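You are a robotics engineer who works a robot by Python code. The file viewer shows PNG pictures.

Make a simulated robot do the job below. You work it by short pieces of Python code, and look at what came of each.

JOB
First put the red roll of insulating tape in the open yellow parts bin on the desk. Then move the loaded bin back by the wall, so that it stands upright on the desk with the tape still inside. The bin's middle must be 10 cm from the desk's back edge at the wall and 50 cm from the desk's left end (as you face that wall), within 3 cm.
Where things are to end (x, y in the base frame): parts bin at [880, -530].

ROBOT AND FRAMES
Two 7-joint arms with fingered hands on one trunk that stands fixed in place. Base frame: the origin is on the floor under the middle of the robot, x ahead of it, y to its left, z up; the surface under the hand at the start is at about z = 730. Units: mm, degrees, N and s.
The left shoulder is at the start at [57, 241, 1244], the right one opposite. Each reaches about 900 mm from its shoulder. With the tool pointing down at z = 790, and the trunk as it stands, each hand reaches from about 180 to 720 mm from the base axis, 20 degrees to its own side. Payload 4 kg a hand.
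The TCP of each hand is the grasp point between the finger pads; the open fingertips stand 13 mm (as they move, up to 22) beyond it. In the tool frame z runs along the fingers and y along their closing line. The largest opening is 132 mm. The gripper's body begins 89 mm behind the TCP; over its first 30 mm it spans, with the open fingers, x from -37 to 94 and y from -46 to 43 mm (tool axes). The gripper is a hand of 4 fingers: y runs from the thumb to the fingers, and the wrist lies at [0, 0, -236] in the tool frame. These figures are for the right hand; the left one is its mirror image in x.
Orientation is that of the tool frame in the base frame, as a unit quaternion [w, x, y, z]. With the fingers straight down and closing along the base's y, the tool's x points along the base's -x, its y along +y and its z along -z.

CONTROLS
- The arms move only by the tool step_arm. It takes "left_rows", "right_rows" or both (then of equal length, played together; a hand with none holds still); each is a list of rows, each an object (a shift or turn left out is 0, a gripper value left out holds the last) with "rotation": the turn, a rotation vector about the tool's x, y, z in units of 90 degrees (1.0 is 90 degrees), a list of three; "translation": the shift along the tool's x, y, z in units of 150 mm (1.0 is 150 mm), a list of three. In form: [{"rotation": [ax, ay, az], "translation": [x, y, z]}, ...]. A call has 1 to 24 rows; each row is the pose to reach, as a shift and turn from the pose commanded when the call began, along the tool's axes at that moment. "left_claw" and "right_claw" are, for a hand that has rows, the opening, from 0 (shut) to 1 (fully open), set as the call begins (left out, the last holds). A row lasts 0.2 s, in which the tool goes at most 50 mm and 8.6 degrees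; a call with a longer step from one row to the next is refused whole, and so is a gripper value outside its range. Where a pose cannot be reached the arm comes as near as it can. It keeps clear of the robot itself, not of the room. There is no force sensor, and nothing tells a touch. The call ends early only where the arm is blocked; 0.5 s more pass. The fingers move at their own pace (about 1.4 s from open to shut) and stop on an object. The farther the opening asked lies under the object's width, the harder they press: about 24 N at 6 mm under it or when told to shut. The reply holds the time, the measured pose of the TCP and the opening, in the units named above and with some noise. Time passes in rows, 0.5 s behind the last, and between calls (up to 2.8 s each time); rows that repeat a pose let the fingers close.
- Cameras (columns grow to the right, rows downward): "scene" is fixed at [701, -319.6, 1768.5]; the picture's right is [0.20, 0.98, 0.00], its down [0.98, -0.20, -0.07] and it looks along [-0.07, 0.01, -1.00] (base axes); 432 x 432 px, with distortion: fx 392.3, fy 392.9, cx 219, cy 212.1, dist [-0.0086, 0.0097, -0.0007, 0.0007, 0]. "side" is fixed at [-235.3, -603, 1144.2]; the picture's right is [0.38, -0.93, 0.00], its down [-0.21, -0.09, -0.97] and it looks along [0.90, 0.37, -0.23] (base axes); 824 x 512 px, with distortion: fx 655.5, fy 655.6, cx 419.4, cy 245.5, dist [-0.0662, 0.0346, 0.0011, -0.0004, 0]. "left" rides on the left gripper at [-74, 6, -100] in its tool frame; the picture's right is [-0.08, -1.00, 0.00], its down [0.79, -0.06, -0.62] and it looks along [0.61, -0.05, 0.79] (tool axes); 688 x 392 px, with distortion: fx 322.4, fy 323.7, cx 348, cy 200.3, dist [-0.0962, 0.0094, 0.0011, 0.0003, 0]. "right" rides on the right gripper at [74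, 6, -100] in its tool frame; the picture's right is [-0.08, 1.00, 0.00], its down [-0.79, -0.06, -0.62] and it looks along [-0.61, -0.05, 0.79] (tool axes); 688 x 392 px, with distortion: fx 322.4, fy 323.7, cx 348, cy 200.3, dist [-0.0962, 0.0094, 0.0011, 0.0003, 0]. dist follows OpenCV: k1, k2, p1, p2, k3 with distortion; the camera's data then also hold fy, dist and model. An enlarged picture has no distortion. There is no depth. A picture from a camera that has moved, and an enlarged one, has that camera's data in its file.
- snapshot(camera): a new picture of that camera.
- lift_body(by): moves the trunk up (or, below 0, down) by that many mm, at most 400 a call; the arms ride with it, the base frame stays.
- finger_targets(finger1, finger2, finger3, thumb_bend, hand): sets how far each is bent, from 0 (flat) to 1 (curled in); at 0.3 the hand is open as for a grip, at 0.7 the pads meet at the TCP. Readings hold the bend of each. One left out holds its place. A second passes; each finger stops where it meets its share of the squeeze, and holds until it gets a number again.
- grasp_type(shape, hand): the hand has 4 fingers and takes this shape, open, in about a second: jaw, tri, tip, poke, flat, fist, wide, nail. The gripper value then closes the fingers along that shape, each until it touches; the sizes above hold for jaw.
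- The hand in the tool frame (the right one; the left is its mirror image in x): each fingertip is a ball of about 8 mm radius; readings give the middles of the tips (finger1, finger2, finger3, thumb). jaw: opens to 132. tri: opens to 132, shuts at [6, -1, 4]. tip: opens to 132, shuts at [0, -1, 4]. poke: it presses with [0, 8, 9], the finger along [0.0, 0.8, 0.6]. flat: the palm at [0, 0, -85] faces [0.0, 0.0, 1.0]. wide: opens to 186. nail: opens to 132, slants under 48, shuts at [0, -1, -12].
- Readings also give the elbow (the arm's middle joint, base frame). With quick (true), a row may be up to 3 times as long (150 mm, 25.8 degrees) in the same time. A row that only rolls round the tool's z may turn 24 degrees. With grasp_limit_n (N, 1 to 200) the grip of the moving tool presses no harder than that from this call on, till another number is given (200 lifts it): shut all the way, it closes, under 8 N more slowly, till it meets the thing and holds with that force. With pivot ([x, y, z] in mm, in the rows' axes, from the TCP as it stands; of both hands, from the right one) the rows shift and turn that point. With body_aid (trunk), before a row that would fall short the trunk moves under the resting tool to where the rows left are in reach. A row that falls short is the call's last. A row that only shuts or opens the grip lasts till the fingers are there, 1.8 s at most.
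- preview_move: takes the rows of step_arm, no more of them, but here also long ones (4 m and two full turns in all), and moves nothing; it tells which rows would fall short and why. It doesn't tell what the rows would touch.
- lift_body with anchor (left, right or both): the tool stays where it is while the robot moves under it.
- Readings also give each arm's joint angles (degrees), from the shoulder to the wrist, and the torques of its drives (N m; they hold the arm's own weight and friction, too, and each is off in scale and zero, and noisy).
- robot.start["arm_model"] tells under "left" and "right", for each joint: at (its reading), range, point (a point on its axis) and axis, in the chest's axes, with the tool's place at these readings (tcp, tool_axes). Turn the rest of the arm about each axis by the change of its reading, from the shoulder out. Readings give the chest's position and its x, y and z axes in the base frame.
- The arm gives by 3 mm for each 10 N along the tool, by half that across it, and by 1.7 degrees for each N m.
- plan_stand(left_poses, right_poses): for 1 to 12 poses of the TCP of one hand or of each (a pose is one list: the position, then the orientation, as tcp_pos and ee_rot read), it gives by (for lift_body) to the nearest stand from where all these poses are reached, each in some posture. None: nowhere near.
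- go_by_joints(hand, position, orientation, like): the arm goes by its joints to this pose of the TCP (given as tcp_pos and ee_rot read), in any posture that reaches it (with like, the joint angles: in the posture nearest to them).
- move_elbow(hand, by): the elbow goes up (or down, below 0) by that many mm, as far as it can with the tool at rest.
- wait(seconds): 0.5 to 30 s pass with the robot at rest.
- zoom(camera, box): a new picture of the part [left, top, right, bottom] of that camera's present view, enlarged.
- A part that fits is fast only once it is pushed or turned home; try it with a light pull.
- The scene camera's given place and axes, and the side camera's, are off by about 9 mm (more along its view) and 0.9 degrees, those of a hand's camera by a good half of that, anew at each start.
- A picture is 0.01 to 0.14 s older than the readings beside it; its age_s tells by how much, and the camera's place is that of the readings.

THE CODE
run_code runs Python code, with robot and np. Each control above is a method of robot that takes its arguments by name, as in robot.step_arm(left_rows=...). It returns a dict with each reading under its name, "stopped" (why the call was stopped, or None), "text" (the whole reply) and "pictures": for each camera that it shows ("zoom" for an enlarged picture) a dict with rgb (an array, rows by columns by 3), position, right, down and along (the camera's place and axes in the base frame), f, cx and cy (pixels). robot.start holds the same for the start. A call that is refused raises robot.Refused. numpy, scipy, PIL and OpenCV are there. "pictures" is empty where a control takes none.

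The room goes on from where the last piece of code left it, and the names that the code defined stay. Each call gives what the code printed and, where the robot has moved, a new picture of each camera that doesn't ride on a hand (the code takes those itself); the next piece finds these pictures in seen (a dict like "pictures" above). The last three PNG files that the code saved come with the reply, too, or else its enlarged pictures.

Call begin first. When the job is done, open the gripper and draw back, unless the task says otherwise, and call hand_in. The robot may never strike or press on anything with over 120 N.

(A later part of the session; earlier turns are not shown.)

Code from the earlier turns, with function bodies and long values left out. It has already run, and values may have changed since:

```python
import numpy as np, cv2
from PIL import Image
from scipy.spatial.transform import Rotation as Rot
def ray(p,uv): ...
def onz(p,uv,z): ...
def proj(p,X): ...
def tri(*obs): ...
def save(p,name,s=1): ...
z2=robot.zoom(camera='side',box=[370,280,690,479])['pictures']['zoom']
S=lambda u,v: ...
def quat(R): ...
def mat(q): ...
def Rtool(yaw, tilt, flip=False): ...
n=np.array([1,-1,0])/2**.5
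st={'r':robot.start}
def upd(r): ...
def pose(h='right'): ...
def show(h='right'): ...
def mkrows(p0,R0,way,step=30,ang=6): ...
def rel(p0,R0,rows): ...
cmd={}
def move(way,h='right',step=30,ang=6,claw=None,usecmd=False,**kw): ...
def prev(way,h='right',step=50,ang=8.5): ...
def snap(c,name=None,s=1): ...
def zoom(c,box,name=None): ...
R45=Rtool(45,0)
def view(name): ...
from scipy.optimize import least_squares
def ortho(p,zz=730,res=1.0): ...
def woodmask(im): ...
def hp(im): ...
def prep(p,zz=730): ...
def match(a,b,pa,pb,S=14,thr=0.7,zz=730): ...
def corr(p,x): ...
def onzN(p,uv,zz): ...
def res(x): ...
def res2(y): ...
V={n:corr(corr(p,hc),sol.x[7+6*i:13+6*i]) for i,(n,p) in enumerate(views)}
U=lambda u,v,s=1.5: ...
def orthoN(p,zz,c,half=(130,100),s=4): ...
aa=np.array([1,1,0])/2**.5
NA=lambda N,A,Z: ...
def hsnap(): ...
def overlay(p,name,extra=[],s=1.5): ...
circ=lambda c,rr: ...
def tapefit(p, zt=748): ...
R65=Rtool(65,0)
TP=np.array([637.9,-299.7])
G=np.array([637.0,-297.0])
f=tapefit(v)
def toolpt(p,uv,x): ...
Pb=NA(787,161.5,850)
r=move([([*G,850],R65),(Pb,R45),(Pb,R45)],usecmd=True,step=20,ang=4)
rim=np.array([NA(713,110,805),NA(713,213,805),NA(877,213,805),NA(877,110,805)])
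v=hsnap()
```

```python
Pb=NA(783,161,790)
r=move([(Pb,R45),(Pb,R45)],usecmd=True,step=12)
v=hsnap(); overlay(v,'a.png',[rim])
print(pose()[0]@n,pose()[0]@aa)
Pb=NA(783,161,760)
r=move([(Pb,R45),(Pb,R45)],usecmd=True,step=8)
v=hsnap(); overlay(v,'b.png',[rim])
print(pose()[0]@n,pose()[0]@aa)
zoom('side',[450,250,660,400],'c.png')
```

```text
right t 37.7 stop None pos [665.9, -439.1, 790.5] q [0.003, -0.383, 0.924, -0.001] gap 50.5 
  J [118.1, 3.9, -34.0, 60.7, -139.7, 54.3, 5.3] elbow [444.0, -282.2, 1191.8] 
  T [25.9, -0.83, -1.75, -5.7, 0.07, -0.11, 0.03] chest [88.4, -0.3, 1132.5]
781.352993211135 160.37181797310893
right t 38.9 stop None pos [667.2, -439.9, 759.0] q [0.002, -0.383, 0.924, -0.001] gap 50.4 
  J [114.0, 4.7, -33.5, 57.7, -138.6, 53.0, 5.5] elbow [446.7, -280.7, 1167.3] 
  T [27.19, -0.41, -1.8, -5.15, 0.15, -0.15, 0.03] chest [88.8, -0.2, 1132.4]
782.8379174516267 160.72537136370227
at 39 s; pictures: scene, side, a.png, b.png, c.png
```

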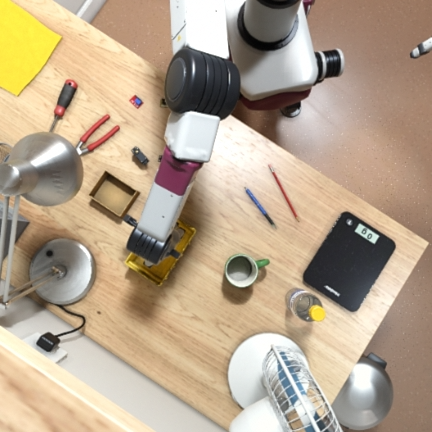

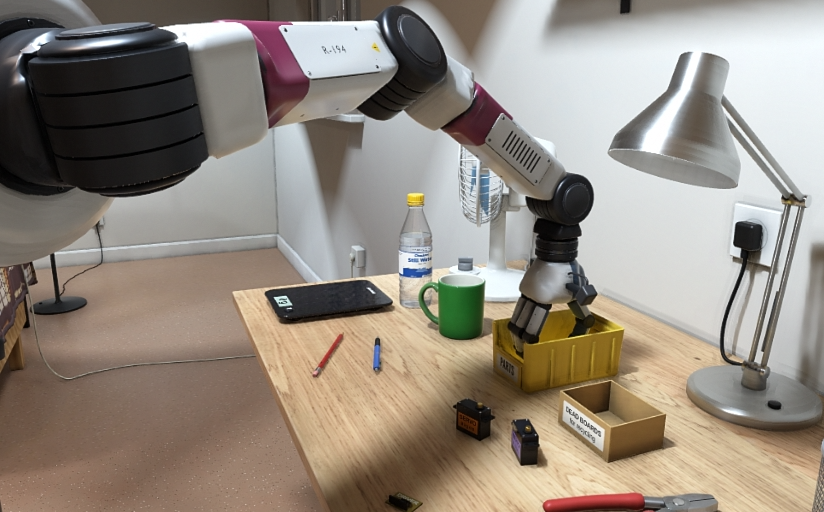

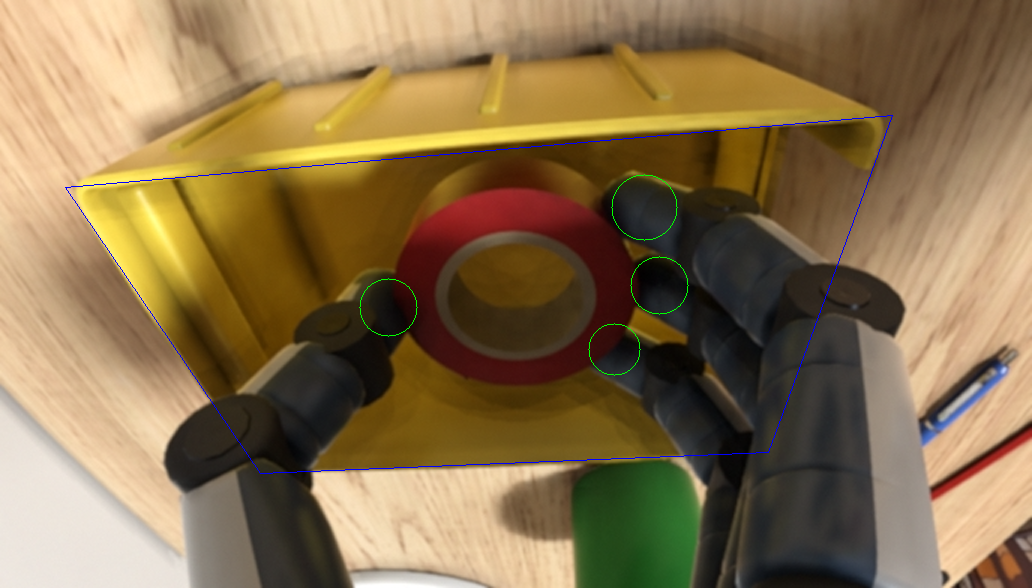

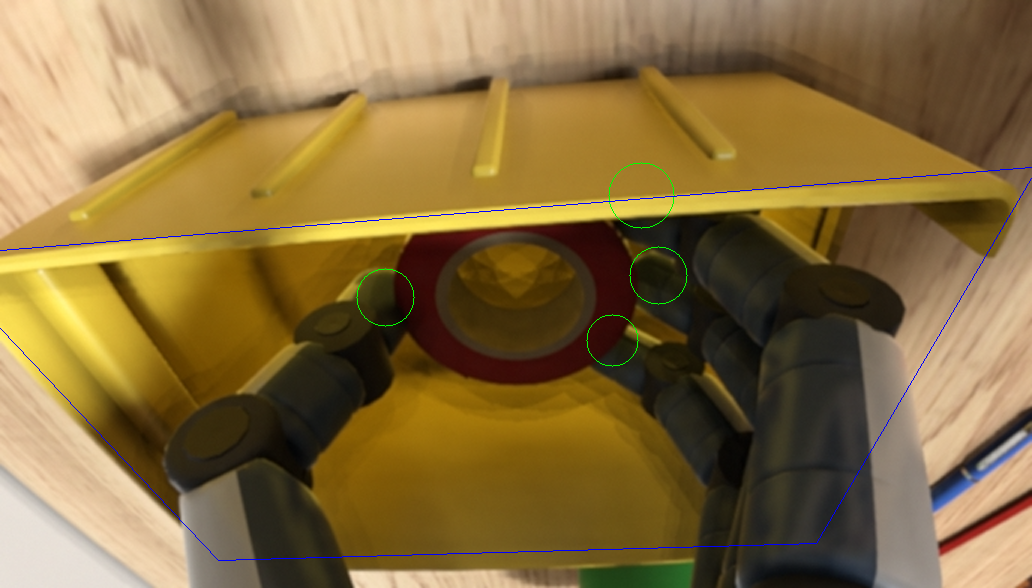

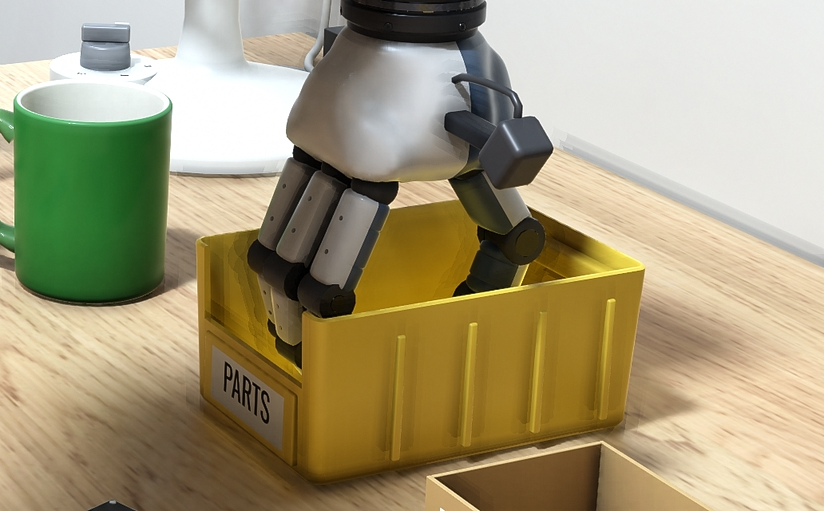

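```python
Pb=NA(783,161,749)
r=move([(Pb,R45),(Pb,R45)],usecmd=True,step=4)
r=move([(Pb,R45)]*4,usecmd=True,claw=75/132)
print(r['right_fingertips'])
v=hsnap(); overlay(v,'a.png',[rim])
```

```text
right t 40.0 stop None pos [667.5, -440.6, 749.2] q [0.002, -0.383, 0.924, -0.001] gap 50.4 
  J [112.7, 4.9, -33.3, 56.8, -138.2, 52.5, 5.5] elbow [450.4, -285.6, 1159.7] 
  T [25.05, 0.2, -1.55, -5.63, 0.08, 0.04, 0.07] chest [88.6, -0.2, 1132.4]
right t 41.7 stop None pos [667.5, -440.6, 748.9] q [0.002, -0.383, 0.924, -0.001] gap 75.9 
  J [112.7, 4.9, -33.3, 56.9, -138.2, 52.5, 5.5] elbow [450.4, -285.6, 1159.7] 
  T [26.31, -0.62, -1.91, -5.34, 0.04, -0.02, 0.01] chest [88.7, -0.2, 1132.4]
[[22.3, 47.0, 5.8], [0.6, 45.2, 4.2], [-22.9, 46.1, 5.0], [-0.2, -48.2, 3.8]]
at 42 s; pictures: scene, side, a.png
```

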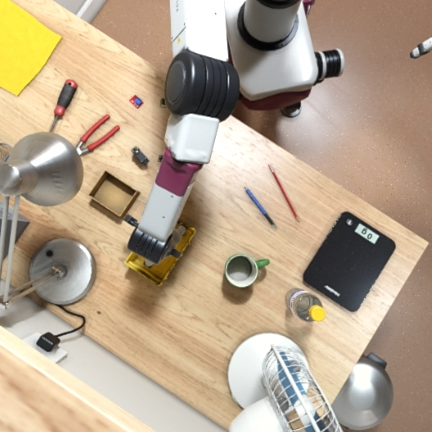

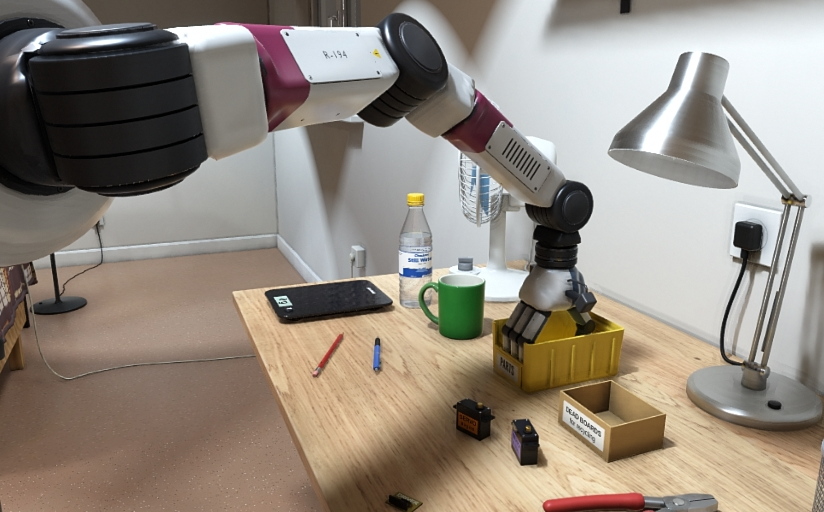

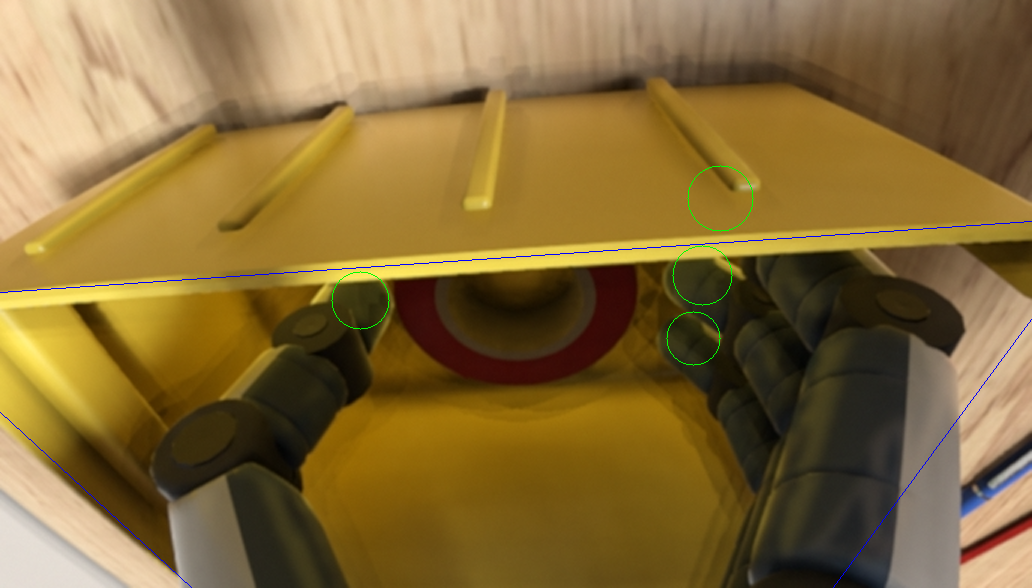

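```python
r=move([(NA(783,161,790),R45)],usecmd=True,step=8)
r=move([(NA(783,161,870),R45)],usecmd=True,step=20)
v=hsnap(); overlay(v,'a.png',[rim])
r=move([(NA(740,200,890),Rtool(0,10)),(NA(760,220,890),Rtool(-45,20))],usecmd=True,claw=1.0)
v=hsnap(); 
goal=np.array([880,-530,0.]); gn,ga=goal@n,goal@aa; print(gn,ga)
foot=lambda N,A,Z:np.array([NA(N-82,A-51.5,Z),NA(N-82,A+51.5,Z),NA(N+82,A+51.5,Z),NA(N+82,A-51.5,Z)])
overlay(v,'b.png',[rim,foot(gn,ga,730)]); vg=v
```

```text
right t 43.2 stop None pos [667.9, -440.9, 790.4] q [0.002, -0.383, 0.924, -0.001] gap 75.9 
  J [117.7, 3.5, -35.0, 60.4, -138.4, 54.9, 4.8] elbow [446.4, -277.9, 1189.3] 
  T [25.53, -0.7, -1.97, -5.65, 0.0, 0.01, 0.09] chest [88.6, -0.1, 1132.4]
right t 44.5 stop None pos [669.2, -439.3, 869.5] q [0.002, -0.383, 0.924, -0.001] gap 75.9 
  J [126.6, 1.8, -37.3, 63.6, -141.1, 60.7, 5.3] elbow [430.1, -270.7, 1240.3] 
  T [26.67, -0.68, -2.43, -5.75, -0.01, 0.09, -0.02] chest [90.9, 0.9, 1131.4]
right t 48.1 stop None pos [692.7, -382.4, 891.0] q [0.162, 0.378, 0.909, -0.065] gap 131.9 
  J [132.2, -17.0, -38.6, 83.6, -130.3, 37.3, 94.5] elbow [410.1, -158.7, 1268.0] 
  T [23.82, 0.29, -3.37, -4.85, 0.18, -0.42, -0.05] chest [89.6, -0.9, 1131.1]
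997.0205614730319 247.4873734152916
at 48 s; pictures: scene, side, a.png, b.png
```

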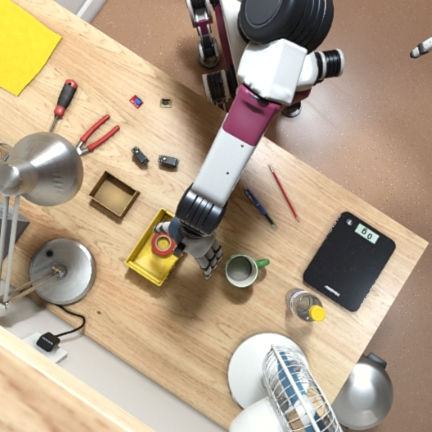

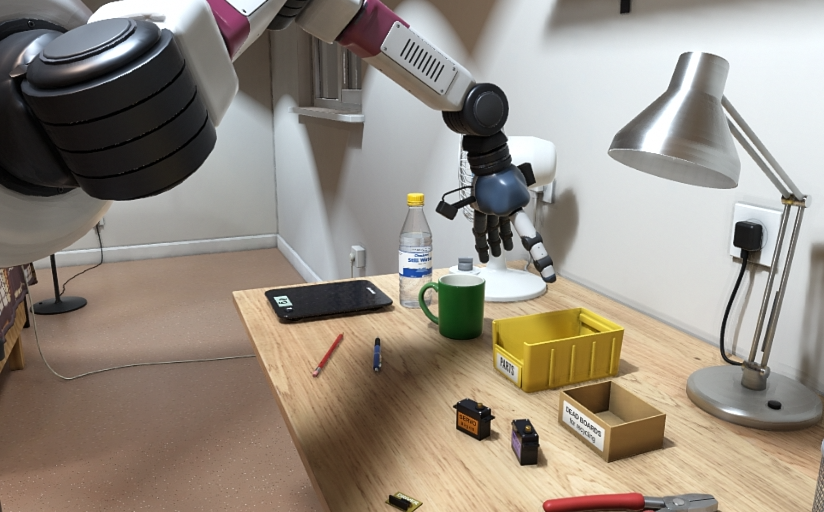

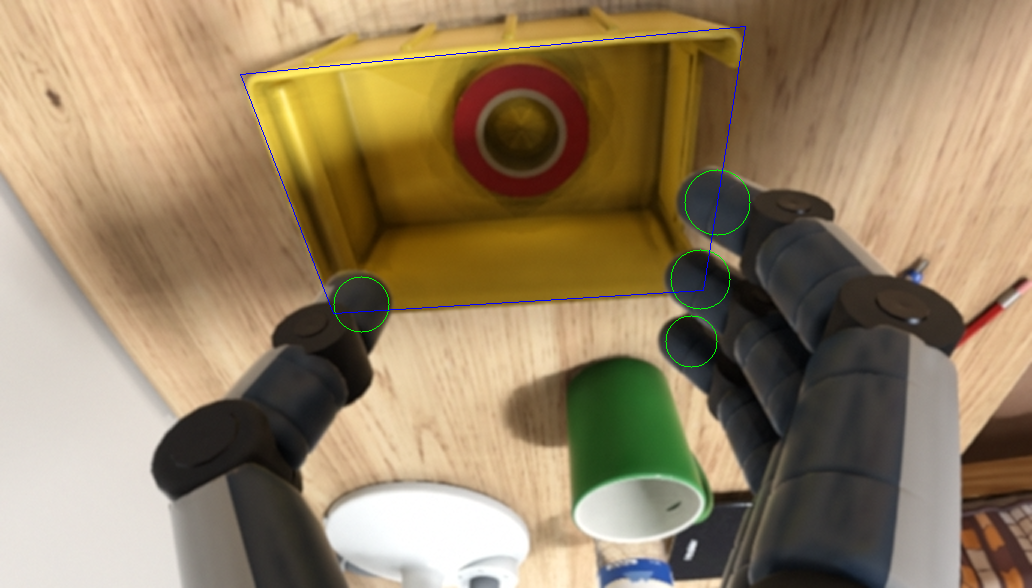

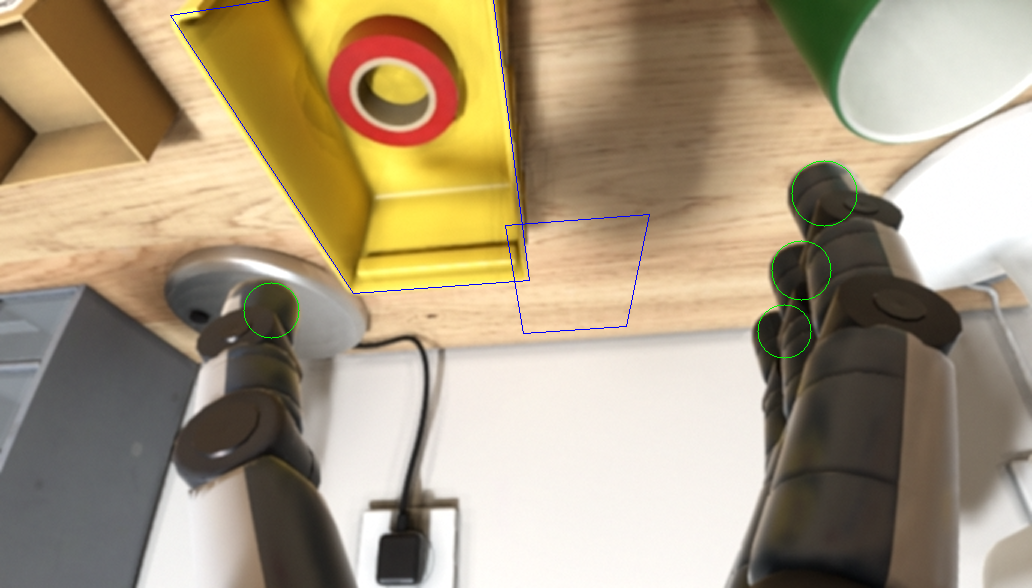

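```python
for nm,p,uv in (('back',vg,(450,348)),('back',vg,(740,332)),('back',V['p45'],(10,228)),('back',V['p45'],(165,430)),('back',V['m45'],(560,528)),('corner',V['h1'],(992,354)),('left',V['h1'],(735,496)),('left',V['h1'],(620,552)),('front',V['p45t'],(900,50)),('front',V['p45t'],(870,150))):
    X=onz(p,U(*uv),730);print(nm,X,round(X@n),round(X@aa))
print(st['r']['trunk travel left (down, up)'])
for tilt in (30,40,45,50,60):
  for flip in (False,True):
    out=[]
    for back in (20,40,55):
        q=quat(Rtool(-45,tilt,flip))
        ps=[list(map(float,NA(N-back,A,Z)))+q for N,A,Z in((795,161.5,780),(795,161.5,830),(gn,ga,810),(gn,ga,780))]
        out.append(robot.plan_stand(right_poses=ps)['text'])
    print(tilt,flip,out)
```

```text
back [ 860.5  -695.63  730.  ] 1100 117
back [1081.42 -485.6   730.  ] 1108 421
back [ 915.6  -635.85  730.  ] 1097 198
back [1070.09 -482.93  730.  ] 1098 415
back [ 892.1 -658.9  730. ] 1097 165
corner [812.65 246.49 730.  ] 400 749
left [1077.45  -18.09  730.  ] 775 749
left [1239.49 -181.01  730.  ] 1004 748
front [ 406.99 -161.5   730.  ] 402 174
front [ 442.91 -126.02  730.  ] 402 224
[-141.0, 210.0]
30 False ['by: -100.0', 'by: None', 'by: None']
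30 True ['by: -100.0', 'by: -100.0', 'by: -100.0']
40 False ['by: None', 'by: None', 'by: -100.0']
40 True ['by: -100.0', 'by: -100.0', 'by: -100.0']
45 False ['by: -100.0', 'by: None', 'by: -100.0']
45 True ['by: -100.0', 'by: -100.0', 'by: -100.0']
50 False ['by: -100.0', 'by: None', 'by: -100.0']
50 True ['by: -100.0', 'by: -100.0', 'by: -100.0']
60 False ['by: -100.0', 'by: -100.0', 'by: None']
60 True ['by: -100.0', 'by: -100.0', 'by: -100.0']
at 48 s; pictures: scene, side
```

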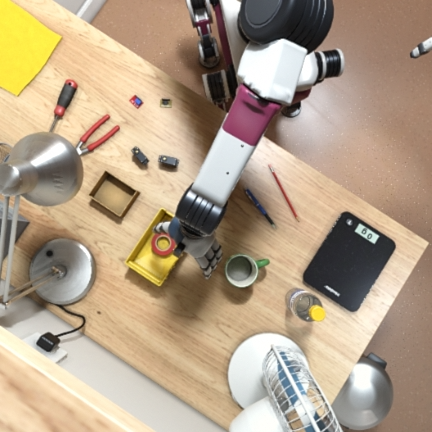

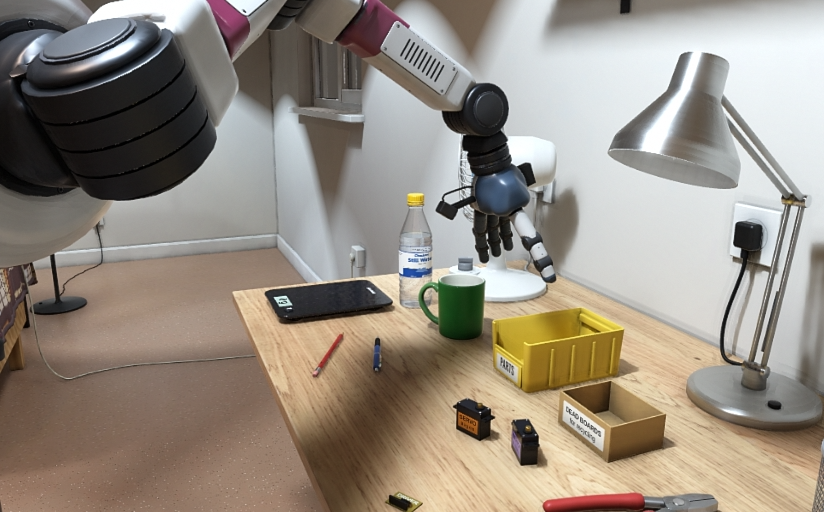

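```python
r=move([(NA(720,200,960),Rtool(-45,30))],usecmd=True)
r=upd(robot.lift_body(by=-50)); show();show('left');print(r['chest axes'],r['trunk travel left (down, up)'])
```

```text
right t 50.0 stop None pos [650.4, -369.7, 961.0] q [0.24, 0.371, 0.892, -0.099] gap 131.9 
  J [152.8, -17.2, -23.7, 102.8, -155.4, 19.7, 111.2] elbow [349.5, -152.0, 1357.0] 
  T [21.34, 0.76, -2.25, -5.49, 0.15, -0.76, 0.02] chest [92.1, 0.9, 1127.6]
right t 51.3 stop None pos [650.3, -366.9, 912.1] q [0.24, 0.371, 0.892, -0.099] gap 131.9 
  J [166.3, -16.6, -21.2, 111.1, -157.3, 15.4, 111.1] elbow [363.5, -151.1, 1325.2] 
  T [18.74, 1.22, -1.93, -5.77, 0.11, -0.76, 0.07] chest [127.2, -0.4, 1079.1]
left t 51.3 stop None pos [396.9, 249.6, 950.9] q [0.0, -0.001, 1.0, 0.0] gap 131.7 
  J [170.6, 62.0, 52.5, 141.5, 118.1, 82.0, -21.1] elbow [255.9, 533.1, 1216.2] 
  T [9.14, -6.92, 4.66, 0.18, -0.04, -0.13, -0.19] chest [127.2, -0.4, 1079.1]
[[0.9263, 0.0001, -0.3769], [0.0, 1.0, 0.0001], [0.3769, -0.0001, 0.9263]] [-91.0, 260.0]
at 51 s; pictures: scene, side
```

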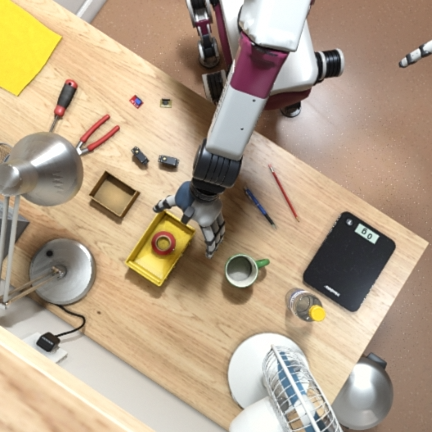

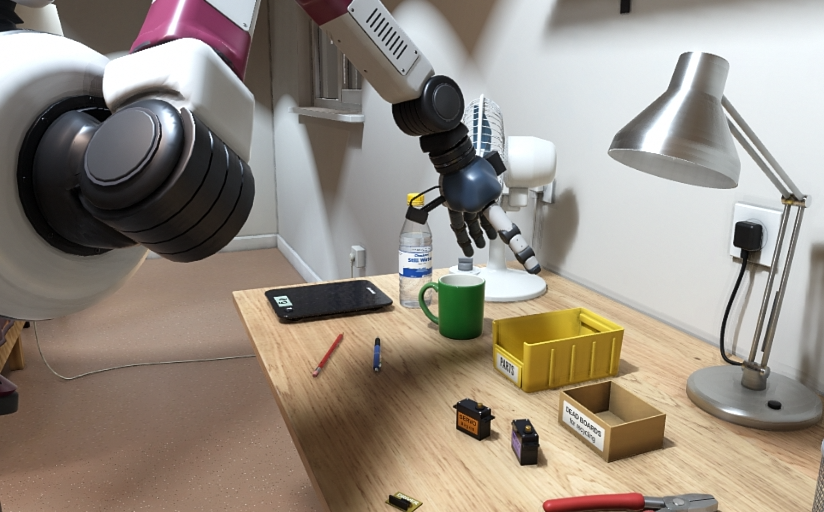

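```python
AM=robot.start['arm_model']
def fk(q,h='right',cp=None,ca=None):
    m=AM[h]; Rr=np.eye(3);t=np.zeros(3);pts=[]
    for i in range(7):
        p=np.array(m['point'][i]);a=np.array(m['axis'][i]);a=a/np.linalg.norm(a)
        pts.append(Rr@p+t)
        Ri=Rot.from_rotvec(a*np.radians(q[i]-m['at'][i])).as_matrix()
        t=Rr@(p-Ri@p)+t;Rr=Rr@Ri
    cp=np.array(st['r']['chest position']) if cp is None else np.array(cp)
    C=np.array(st['r']['chest axes']).T if ca is None else ca
    return cp+C@(Rr@np.array(m['tcp'])+t),C@Rr@np.array(m['tool_axes']).T,[cp+C@p for p in pts]
p,R_,pts=fk(st['r']['right_joint angles']);print(p,pose()[0],pts[3],st['r']['right_elbow'],np.degrees(Rot.from_matrix(R_.T@pose()[1]).magnitude()))
lo,hi=np.array(AM['right']['range']).T
def ik(P,R,q0,cp=None,ca=None,elbow=None,w=0.02):
    def f(q):
        p,Rr,pts=fk(q,'right',cp,ca)
        r=[p-P,200*Rot.from_matrix(R.T@Rr).as_rotvec(),w*(q-q0)]
        if elbow is not None:r.append(0.02*(pts[3]-elbow))
        return np.concatenate(r)
    s=least_squares(f,np.clip(q0,lo+2.1,hi-2.1),bounds=(lo+2,hi-2));p,Rr,pts=fk(s.x,'right',cp,ca)
    return s.x,np.linalg.norm(s.fun[:6]),pts
def Cp(d): return Rot.from_euler('y',d,degrees=True).as_matrix()
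np.set_printoptions(precision=0,suppress=True,linewidth=160)
for cp,pit in (((127,0,1079),22.1),((165,0,1029),31.)):
  print('chest',cp)
  for tilt in (40,50):
    for flip in (False,True):
      q=np.array(st['r']['right_joint angles']); 
      if flip:q[6]-=180
      for N,A,Z in((795,161.5,780),(795,161.5,830),(gn,ga,800),(gn,ga,780)):
        q,e,pts=ik(NA(N-45,A,Z),Rtool(-45,tilt,flip),q,cp,Cp(pit))
        print(tilt,flip,int(N),Z,q,round(e,1),pts[3],pts[5],round(np.linalg.norm(pts[5]-pts[1])))
```

```text
[ 648.76 -368.49  911.16] [ 650.3 -366.9  912.1] [ 363.18 -154.07 1324.04] [363.5, -151.1, 1325.2] 0.08967493264580952
chest (127, 0, 1079)
40 False 795 780 [ 147.  -10.  -20.  114. -158.  -17.  115.] 0.0 [ 441. -190. 1240.] [ 537. -309.  961.] 412
40 False 795 830 [ 154.  -12.  -21.  116. -159.  -11.  113.] 0.0 [ 416. -182. 1277.] [ 537. -309. 1011.] 402
40 False 997 800 [ 124.   -0.  -35.   52. -162.   23.  122.] 0.0 [ 486. -258. 1119.] [ 741. -391.  981.] 620
40 False 997 780 [ 122.    0.  -36.   50. -162.   22.  123.] 0.0 [ 488. -260. 1103.] [ 741. -391.  961.] 624
40 True 795 780 [ 147.  -10.  -20.  114. -158.  -17.  -65.] 0.0 [ 441. -190. 1240.] [ 537. -309.  961.] 412
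40 True 795 830 [ 154.  -12.  -21.  116. -159.  -11.  -67.] 0.0 [ 416. -182. 1277.] [ 537. -309. 1011.] 402
40 True 997 800 [ 124.   -0.  -35.   52. -162.   23.  -58.] 0.0 [ 486. -258. 1119.] [ 741. -391.  981.] 620
40 True 997 780 [ 122.    0.  -36.   50. -162.   22.  -57.] 0.0 [ 488. -260. 1103.] [ 741. -391.  961.] 624
50 False 795 780 [ 142.  -17.  -22.  117. -153.  -28.  119.] 0.0 [ 447. -149. 1210.] [ 516. -288.  932.] 399
50 False 795 830 [ 150.  -18.  -22.  120. -155.  -24.  118.] 0.0 [ 424. -144. 1250.] [ 516. -288.  982.] 384
50 False 997 800 [ 122.   -8.  -43.   61. -157.    9.  126.] 0.0 [ 487. -217. 1106.] [ 720. -370.  952.] 601
50 False 997 780 [ 119.   -7.  -44.   59. -156.    9.  127.] 0.0 [ 489. -218. 1089.] [ 720. -370.  932.] 605
50 True 795 780 [ 142.  -17.  -22.  117. -153.  -28.  -61.] 0.0 [ 447. -149. 1210.] [ 517. -288.  932.] 399
50 True 795 830 [ 150.  -18.  -22.  120. -155.  -24.  -62.] 0.0 [ 424. -144. 1250.] [ 517. -288.  982.] 385
50 True 997 800 [ 122.   -8.  -43.   60. -157.    9.  -54.] 0.0 [ 487. -217. 1106.] [ 720. -370.  952.] 601
50 True 997 780 [ 119.   -7.  -44.   59. -156.    9.  -53.] 0.0 [ 489. -218. 1089.] [ 720. -370.  932.] 605
chest (165, 0, 1029)
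40 False 795 780 [ 166.  -10.  -20.  124. -161.  -17.  114.] 0.0 [ 441. -189. 1240.] [ 537. -309.  961.] 366
40 False 795 830 [ 168.  -20.  -24.  122. -162.   -8.  120.] 21.5 [ 425. -135. 1238.] [ 550. -292.  992.] 373
40 False 997 800 [ 145.   -2.  -33.   69. -162.   18.  116.] 0.0 [ 506. -243. 1137.] [ 741. -391.  981.] 579
40 False 997 780 [ 143.   -2.  -33.   68. -162.   16.  116.] 0.0 [ 510. -244. 1124.] [ 741. -391.  961.] 581
40 True 795 780 [ 166.  -10.  -20.  124. -161.  -17.  -66.] 0.0 [ 441. -189. 1240.] [ 537. -309.  961.] 366
40 True 795 830 [ 168.  -20.  -24.  122. -162.   -8.  -60.] 21.5 [ 425. -135. 1238.] [ 551. -292.  992.] 373
40 True 997 800 [ 145.   -2.  -33.   69. -162.   18.  -64.] 0.0 [ 506. -243. 1137.] [ 741. -391.  981.] 580
40 True 997 780 [ 143.   -2.  -33.   68. -162.   16.  -64.] 0.0 [ 510. -244. 1124.] [ 741. -391.  961.] 581
50 False 795 780 [ 161.  -18.  -20.  127. -157.  -30.  119.] 0.0 [ 453. -148. 1210.] [ 516. -288.  932.] 349
50 False 795 830 [ 168.  -21.  -23.  129. -162.  -23.  123.] 4.0 [ 424. -129. 1237.] [ 517. -288.  977.] 341
50 False 997 800 [ 143.   -9.  -37.   76. -162.    4.  122.] 0.0 [ 508. -208. 1125.] [ 720. -370.  952.] 557
50 False 997 780 [ 141.   -9.  -37.   75. -161.    3.  123.] 0.0 [ 513. -208. 1110.] [ 720. -370.  932.] 560
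50 True 795 780 [ 161.  -18.  -20.  127. -157.  -29.  -61.] 0.0 [ 453. -148. 1210.] [ 517. -288.  932.] 349
50 True 795 830 [ 168.  -21.  -23.  129. -162.  -23.  -57.] 4.1 [ 424. -129. 1237.] [ 517. -288.  977.] 341
50 True 997 800 [ 143.   -9.  -37.   76. -162.    4.  -58.] 0.0 [ 508. -208. 1125.] [ 720. -370.  952.] 557
50 True 997 780 [ 141.   -9.  -37.   75. -161.    3.  -57.] 0.0 [ 513. -208. 1110.] [ 720. -370.  932.] 560
at 51 s; pictures: none, as the robot has not moved
```

```python
v=hsnap()
np.set_printoptions(precision=1,suppress=True,linewidth=160)
for nm,uv,x in (('132 f PIP',(908,303),33),('132 f DIP',(868,207),32),('132 t PIP',(220,432),12),('132 t DIP',(236,330),11),('88 f PIP',(918,307),33),('88 f DIP',(822,208),32),('88 t PIP',(190,447),12),('88 t DIP',(282,330),11)):
    print(nm,toolpt(v,U(*uv),x))
# ribs on the right side wall, from the picture taken at TCP z=790 (a=108)
def ona(p,uv,A):
    o,d=ray(p,uv);X=o+d*(A-o@aa)/(d@aa);return np.array([X@n,X[2]])
z2c=z2
for uv in ((465,176),(519,167),(571,158),(622,149),(393,158),(647,123)): print(ona(z2,uv,116))
for tilt in (32,36,40):
    Rg=Rtool(-45,tilt,True)
    print(tilt)
    prev([(pose()[0],Rtool(-45+0,30)@Rot.from_euler('z',-90,degrees=True).as_matrix()),(pose()[0],Rtool(-45,30,True)),(NA(755,161.5,786),Rg),(NA(755,161.5,815),Rg),(NA(gn-40,ga,815),Rg),(NA(gn-40,ga,786),Rg)])
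```

```text
132 f PIP [ 33.   53.6 -49.2]
132 f DIP [ 32.   65.2 -19.2]
132 t PIP [ 12.  -59.1 -48.8]
132 t DIP [ 11.  -71.2 -18.5]
88 f PIP [ 33.   54.5 -50.2]
88 f DIP [ 32.   56.1 -18.7]
88 t PIP [ 12.  -63.6 -52. ]
88 t DIP [ 11.  -59.  -19.6]
[756.5 796. ]
[791.9 795.7]
[827.  795.6]
[862.4 795.6]
[710.1 813.7]
[879. 809.]
32
right hand would fall short: row 17, 18, 19, 20, 21, 22, 23, 24 (row 17: the arm would meet the robot's body; short by 13.0 mm and 98.0 degrees; another posture of the arm reaches the last pose; with body_aid the robot looks for a place from which the rows are in reach)
right fingertips at the last pose, as now bent (base frame): [[816.0, -571.0, 792.0], [802.0, -557.0, 780.0], [788.0, -543.0, 768.0], [907.0, -450.0, 781.0]]
36
right hand would fall short: row 17, 18 (row 17: the arm would meet the robot's body; short by 12.0 mm and 88.0 degrees; another posture of the arm reaches the last pose; with body_aid the robot looks for a place from which the rows are in reach)
right fingertips at the last pose, as now bent (base frame): [[816.0, -571.0, 793.0], [802.0, -557.0, 780.0], [789.0, -544.0, 767.0], [907.0, -451.0, 781.0]]
40
right hand would fall short: row 17 (row 17: the arm would meet the robot's body; short by 10.0 mm and 75.0 degrees; another posture of the arm reaches the last pose; with body_aid the robot looks for a place from which the rows are in reach)
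right fingertips at the last pose, as now bent (base frame): [[815.0, -570.0, 795.0], [802.0, -557.0, 781.0], [790.0, -545.0, 766.0], [908.0, -451.0, 781.0]]
at 51 s; pictures: scene, side
```

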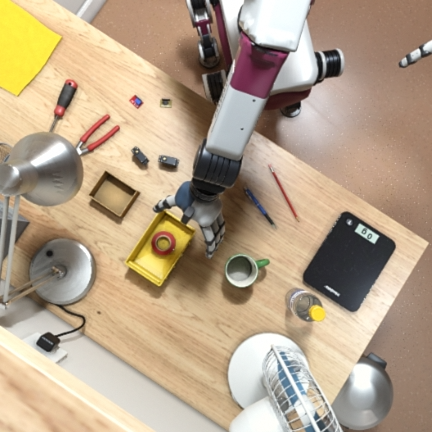

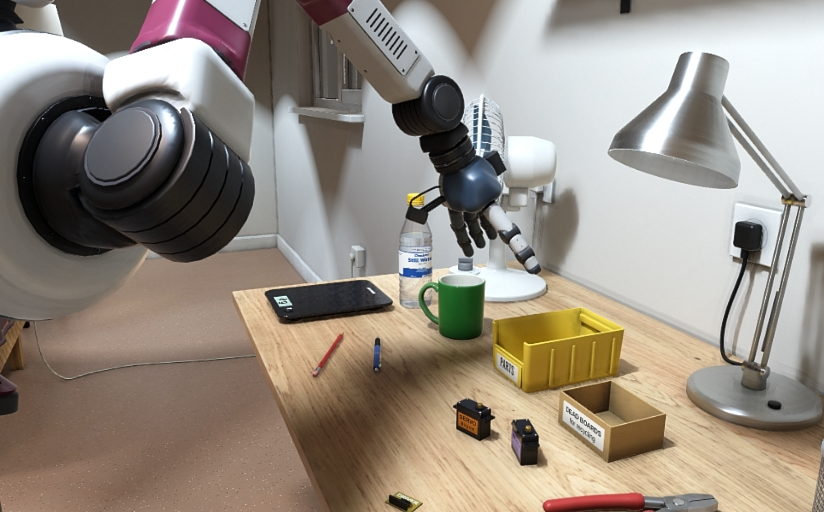

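```python
move([([470,300,900],None)],'left',step=20)
Ph=NA(720,180,905)
move([(Ph,Rtool(-45,34)@Rot.from_euler('z',-90,degrees=True).as_matrix())],usecmd=True)
Rg=Rtool(-45,38,True)
move([(NA(720,165,890),Rg),(NA(720,165,890),Rg)],usecmd=True)
v=hsnap(); overlay(v,'a.png',[rim,foot(gn,ga,730)]); vb=v
prev([(NA(743,161.5,786.5),Rg),(NA(743,161.5,812),Rg),(NA(gn-52,ga,812),Rg),(NA(gn-52,ga,786),Rg),(NA(gn-120,ga,880),Rg)],step=30)
```

```text
left t 53.5 stop None pos [472.9, 299.2, 899.5] q [0.0, -0.001, 1.0, 0.0] gap 131.7 
  J [149.8, 68.2, 60.9, 129.8, 103.7, 86.3, -32.2] elbow [277.4, 550.4, 1150.4] 
  T [10.9, -5.72, 5.98, 1.44, -0.01, -0.13, -0.13] chest [129.6, 0.8, 1076.6]
STOP None 49.304449160530055 time_s: 57.1
left_tcp_pos: [473.2, 299.2, 899.1]
left_ee_rot: [0.0, -0.001, 1.0, 0.0]
left_finger_gap: 131.7
left_shape: jaw
left_bend: [0.3, 0.3, 0.3, 0.3]
left_fingertips: [[-22.8, 74.6, 4.6], [0.4, 73.6, 5.7], [23.1, 74.0, 5.8], [-0.5, -76.1, 3.9]]
left_joint angles: [149.2, 68.0, 60.5, 129.6, 103.4, 85.8, -32.3]
left_joint torques: [11.89, -4.76, 6.41, 1.74, 0.04, -0.08, -0.03]
left_elbow: [27
right t 57.1 stop None pos [636.4, -382.5, 855.7] q [0.111, -0.366, 0.883, -0.27] gap 131.9 
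  J [160.8, -14.3, -19.1, 116.6, -165.1, -0.2, 29.7] elbow [391.2, -166.4, 1303.0] 
  T [19.27, 0.57, -2.0, -4.78, 0.18, -0.6, 0.02] chest [128.1, -0.8, 1076.7]
STOP None 49.503354770993404 time_s: 60.7
left_tcp_pos: [472.4, 299.0, 898.1]
left_ee_rot: [0.0, -0.001, 1.0, 0.0]
left_finger_gap: 131.7
left_shape: jaw
left_bend: [0.3, 0.3, 0.3, 0.3]
left_fingertips: [[-22.8, 74.6, 4.6], [0.4, 73.6, 5.7], [23.1, 74.0, 5.8], [-0.5, -76.1, 3.9]]
left_joint angles: [149.2, 68.0, 60.5, 129.6, 103.3, 85.8, -32.3]
left_joint torques: [11.36, -5.12, 6.4, 1.71, 0.14, -0.15, -0.03]
left_elbow: [279
right t 60.7 stop None pos [625.6, -391.9, 840.5] q [0.125, 0.873, -0.362, 0.302] gap 131.9 
  J [158.1, -15.6, -19.7, 120.6, -165.0, -9.3, -58.1] elbow [397.0, -158.2, 1289.1] 
  T [19.0, 0.4, -1.91, -3.98, 0.23, -0.66, 0.05] chest [128.1, -0.5, 1076.7]
every row is in reach
right fingertips at the last pose, as now bent (base frame): [[759.0, -514.0, 889.0], [745.0, -501.0, 876.0], [732.0, -488.0, 862.0], [851.0, -394.0, 877.0]]
at 61 s; pictures: scene, side, a.png
```

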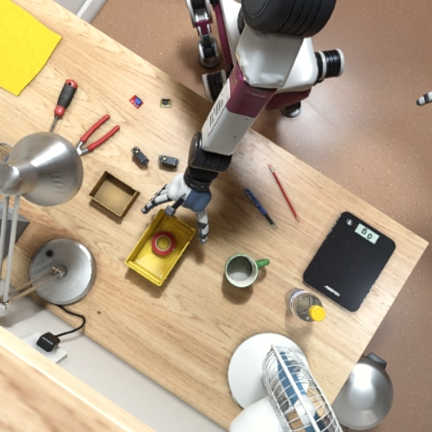

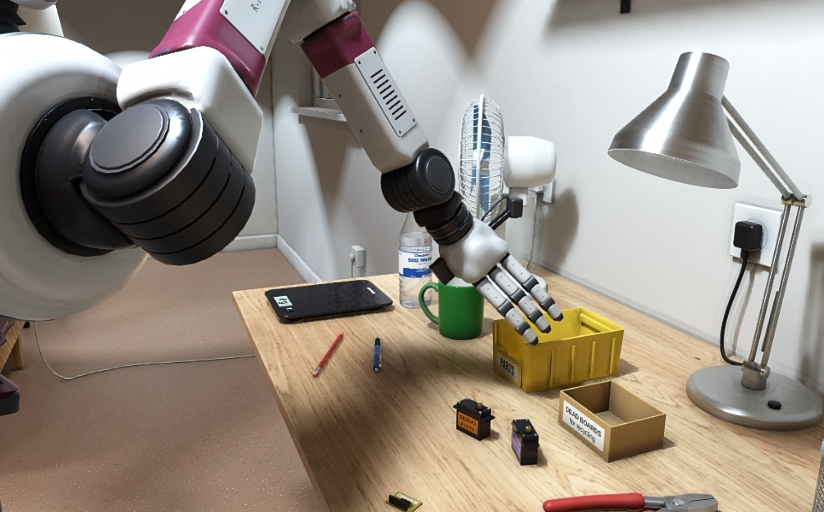

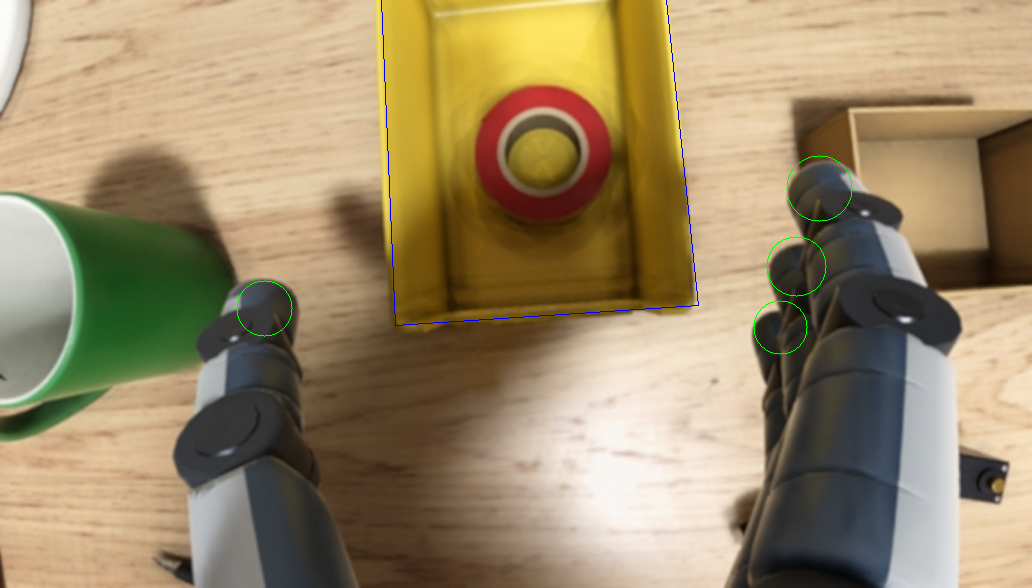

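```python
print(pose()[0]-cmd['right'][0], np.degrees(Rot.from_matrix(pose()[1]@cmd['right'][1].T).as_rotvec()))
cmd['right']=(cmd['right'][0]+np.array([0,0,-49.5]),cmd['right'][1])
z2n=zoom('side',[370,280,690,479])
g0=cv2.cvtColor(z2['rgb'],cv2.COLOR_RGB2GRAY);g1=cv2.cvtColor(z2n['rgb'],cv2.COLOR_RGB2GRAY)
Image.fromarray(np.dstack([g0,g1,g1])).save('a.png')
Pg=NA(743,163,786.5); zt=Rg[:,2]
r=move([(Pg-zt*45+[0,0,5],Rg)]*2,usecmd=True,step=12)
print(pose()[0]@n,pose()[0]@aa)
v=hsnap(); overlay(v,'b.png',[rim])
zoom('side',[420,240,660,400],'c.png')
```

```text
[ -0.2   0.5 -49.5] [-0.1 -0.1 -0. ]
right t 61.8 stop None pos [620.2, -391.1, 826.7] q [0.125, 0.873, -0.363, 0.302] gap 131.9 
  J [157.7, -13.8, -18.1, 121.7, -159.3, -12.2, -64.5] elbow [407.7, -169.4, 1286.0] 
  T [19.92, 0.14, -1.52, -3.31, 0.04, -0.83, 0.05] chest [130.0, 2.0, 1077.9]
715.0970878139555 161.99816356983803
at 62 s; pictures: scene, side, a.png, b.png, c.png
```

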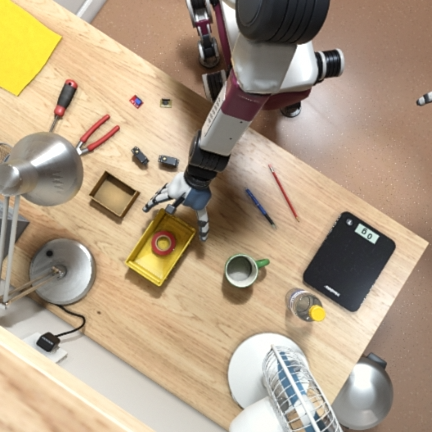

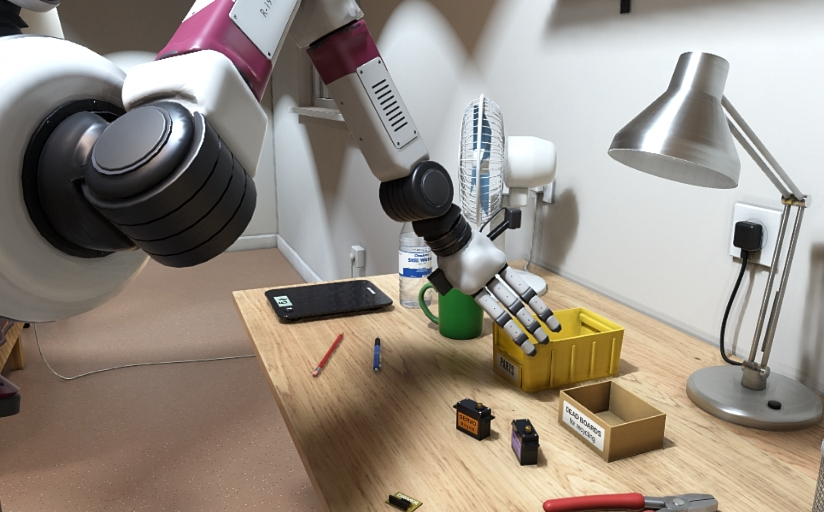

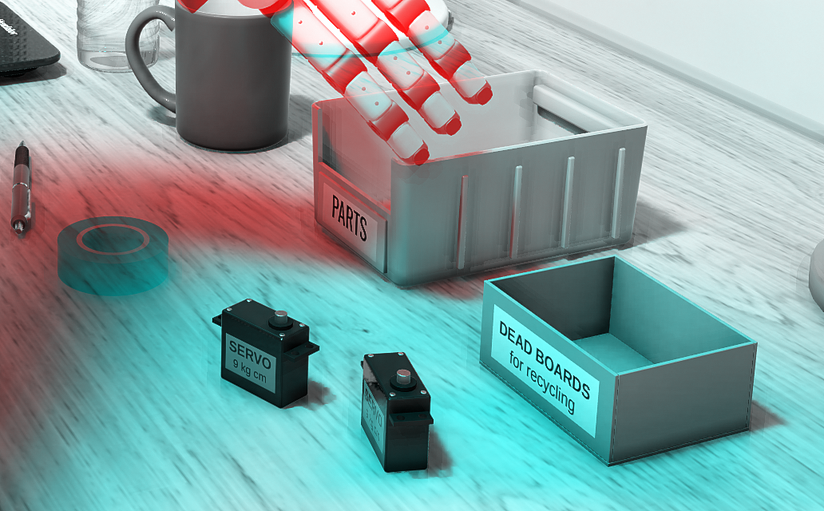

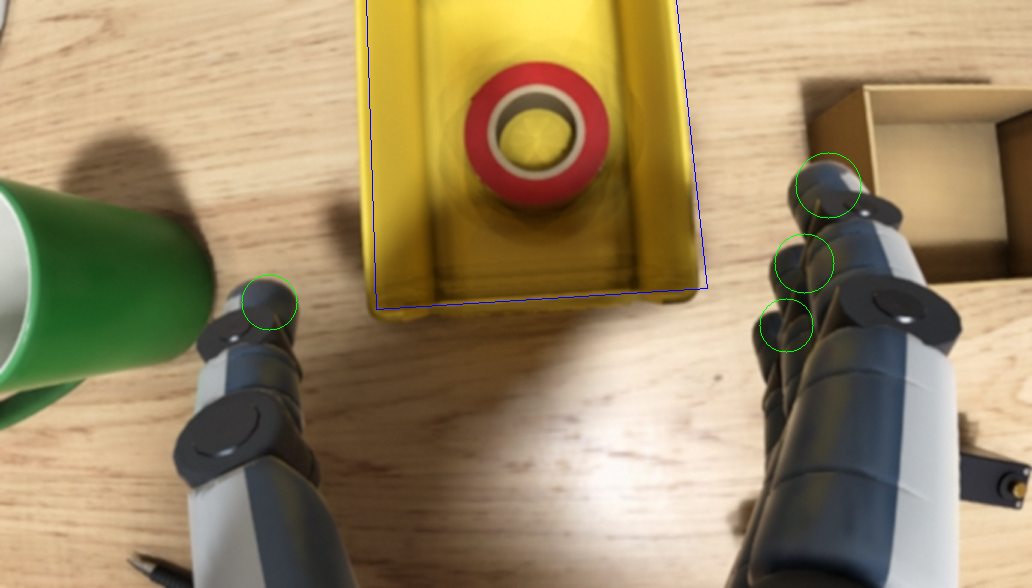

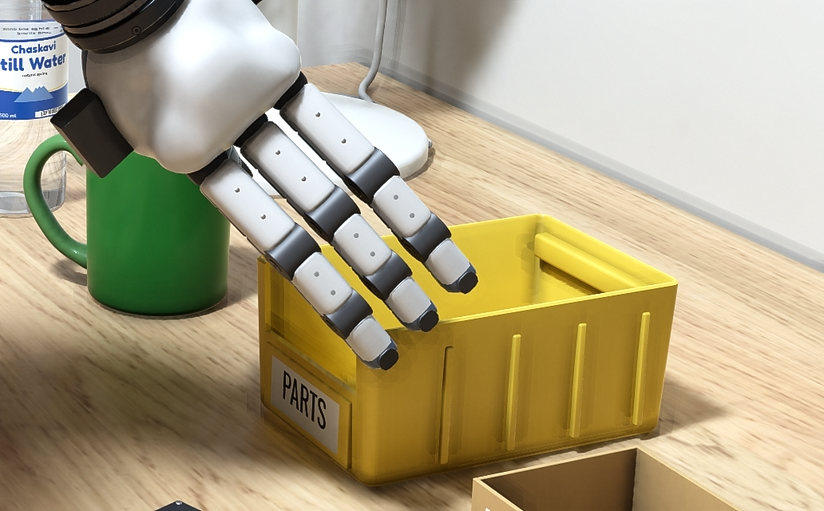

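```python
Pg=NA(742,164,786)
r=move([(NA(725,164,790),Rg),(Pg,Rg),(Pg,Rg)],usecmd=True,step=7)
print(pose()[0]@n,pose()[0]@aa)
v=hsnap(); overlay(v,'a.png',[rim])
zoom('side',[440,260,660,400],'b.png')
zoom('scene',[110,170,230,290],'c.png')
```

```text
right t 64.4 stop None pos [642.0, -410.2, 785.0] q [0.125, 0.873, -0.362, 0.302] gap 131.9 
  J [150.7, -5.8, -15.8, 114.8, -146.0, -16.6, -81.7] elbow [435.9, -212.0, 1255.7] 
  T [21.7, -0.53, -1.09, -3.66, 0.09, -0.96, 0.1] chest [129.8, 1.9, 1078.4]
744.0177551644853 163.90735187904173
at 64 s; pictures: scene, side, a.png, b.png, c.png
```

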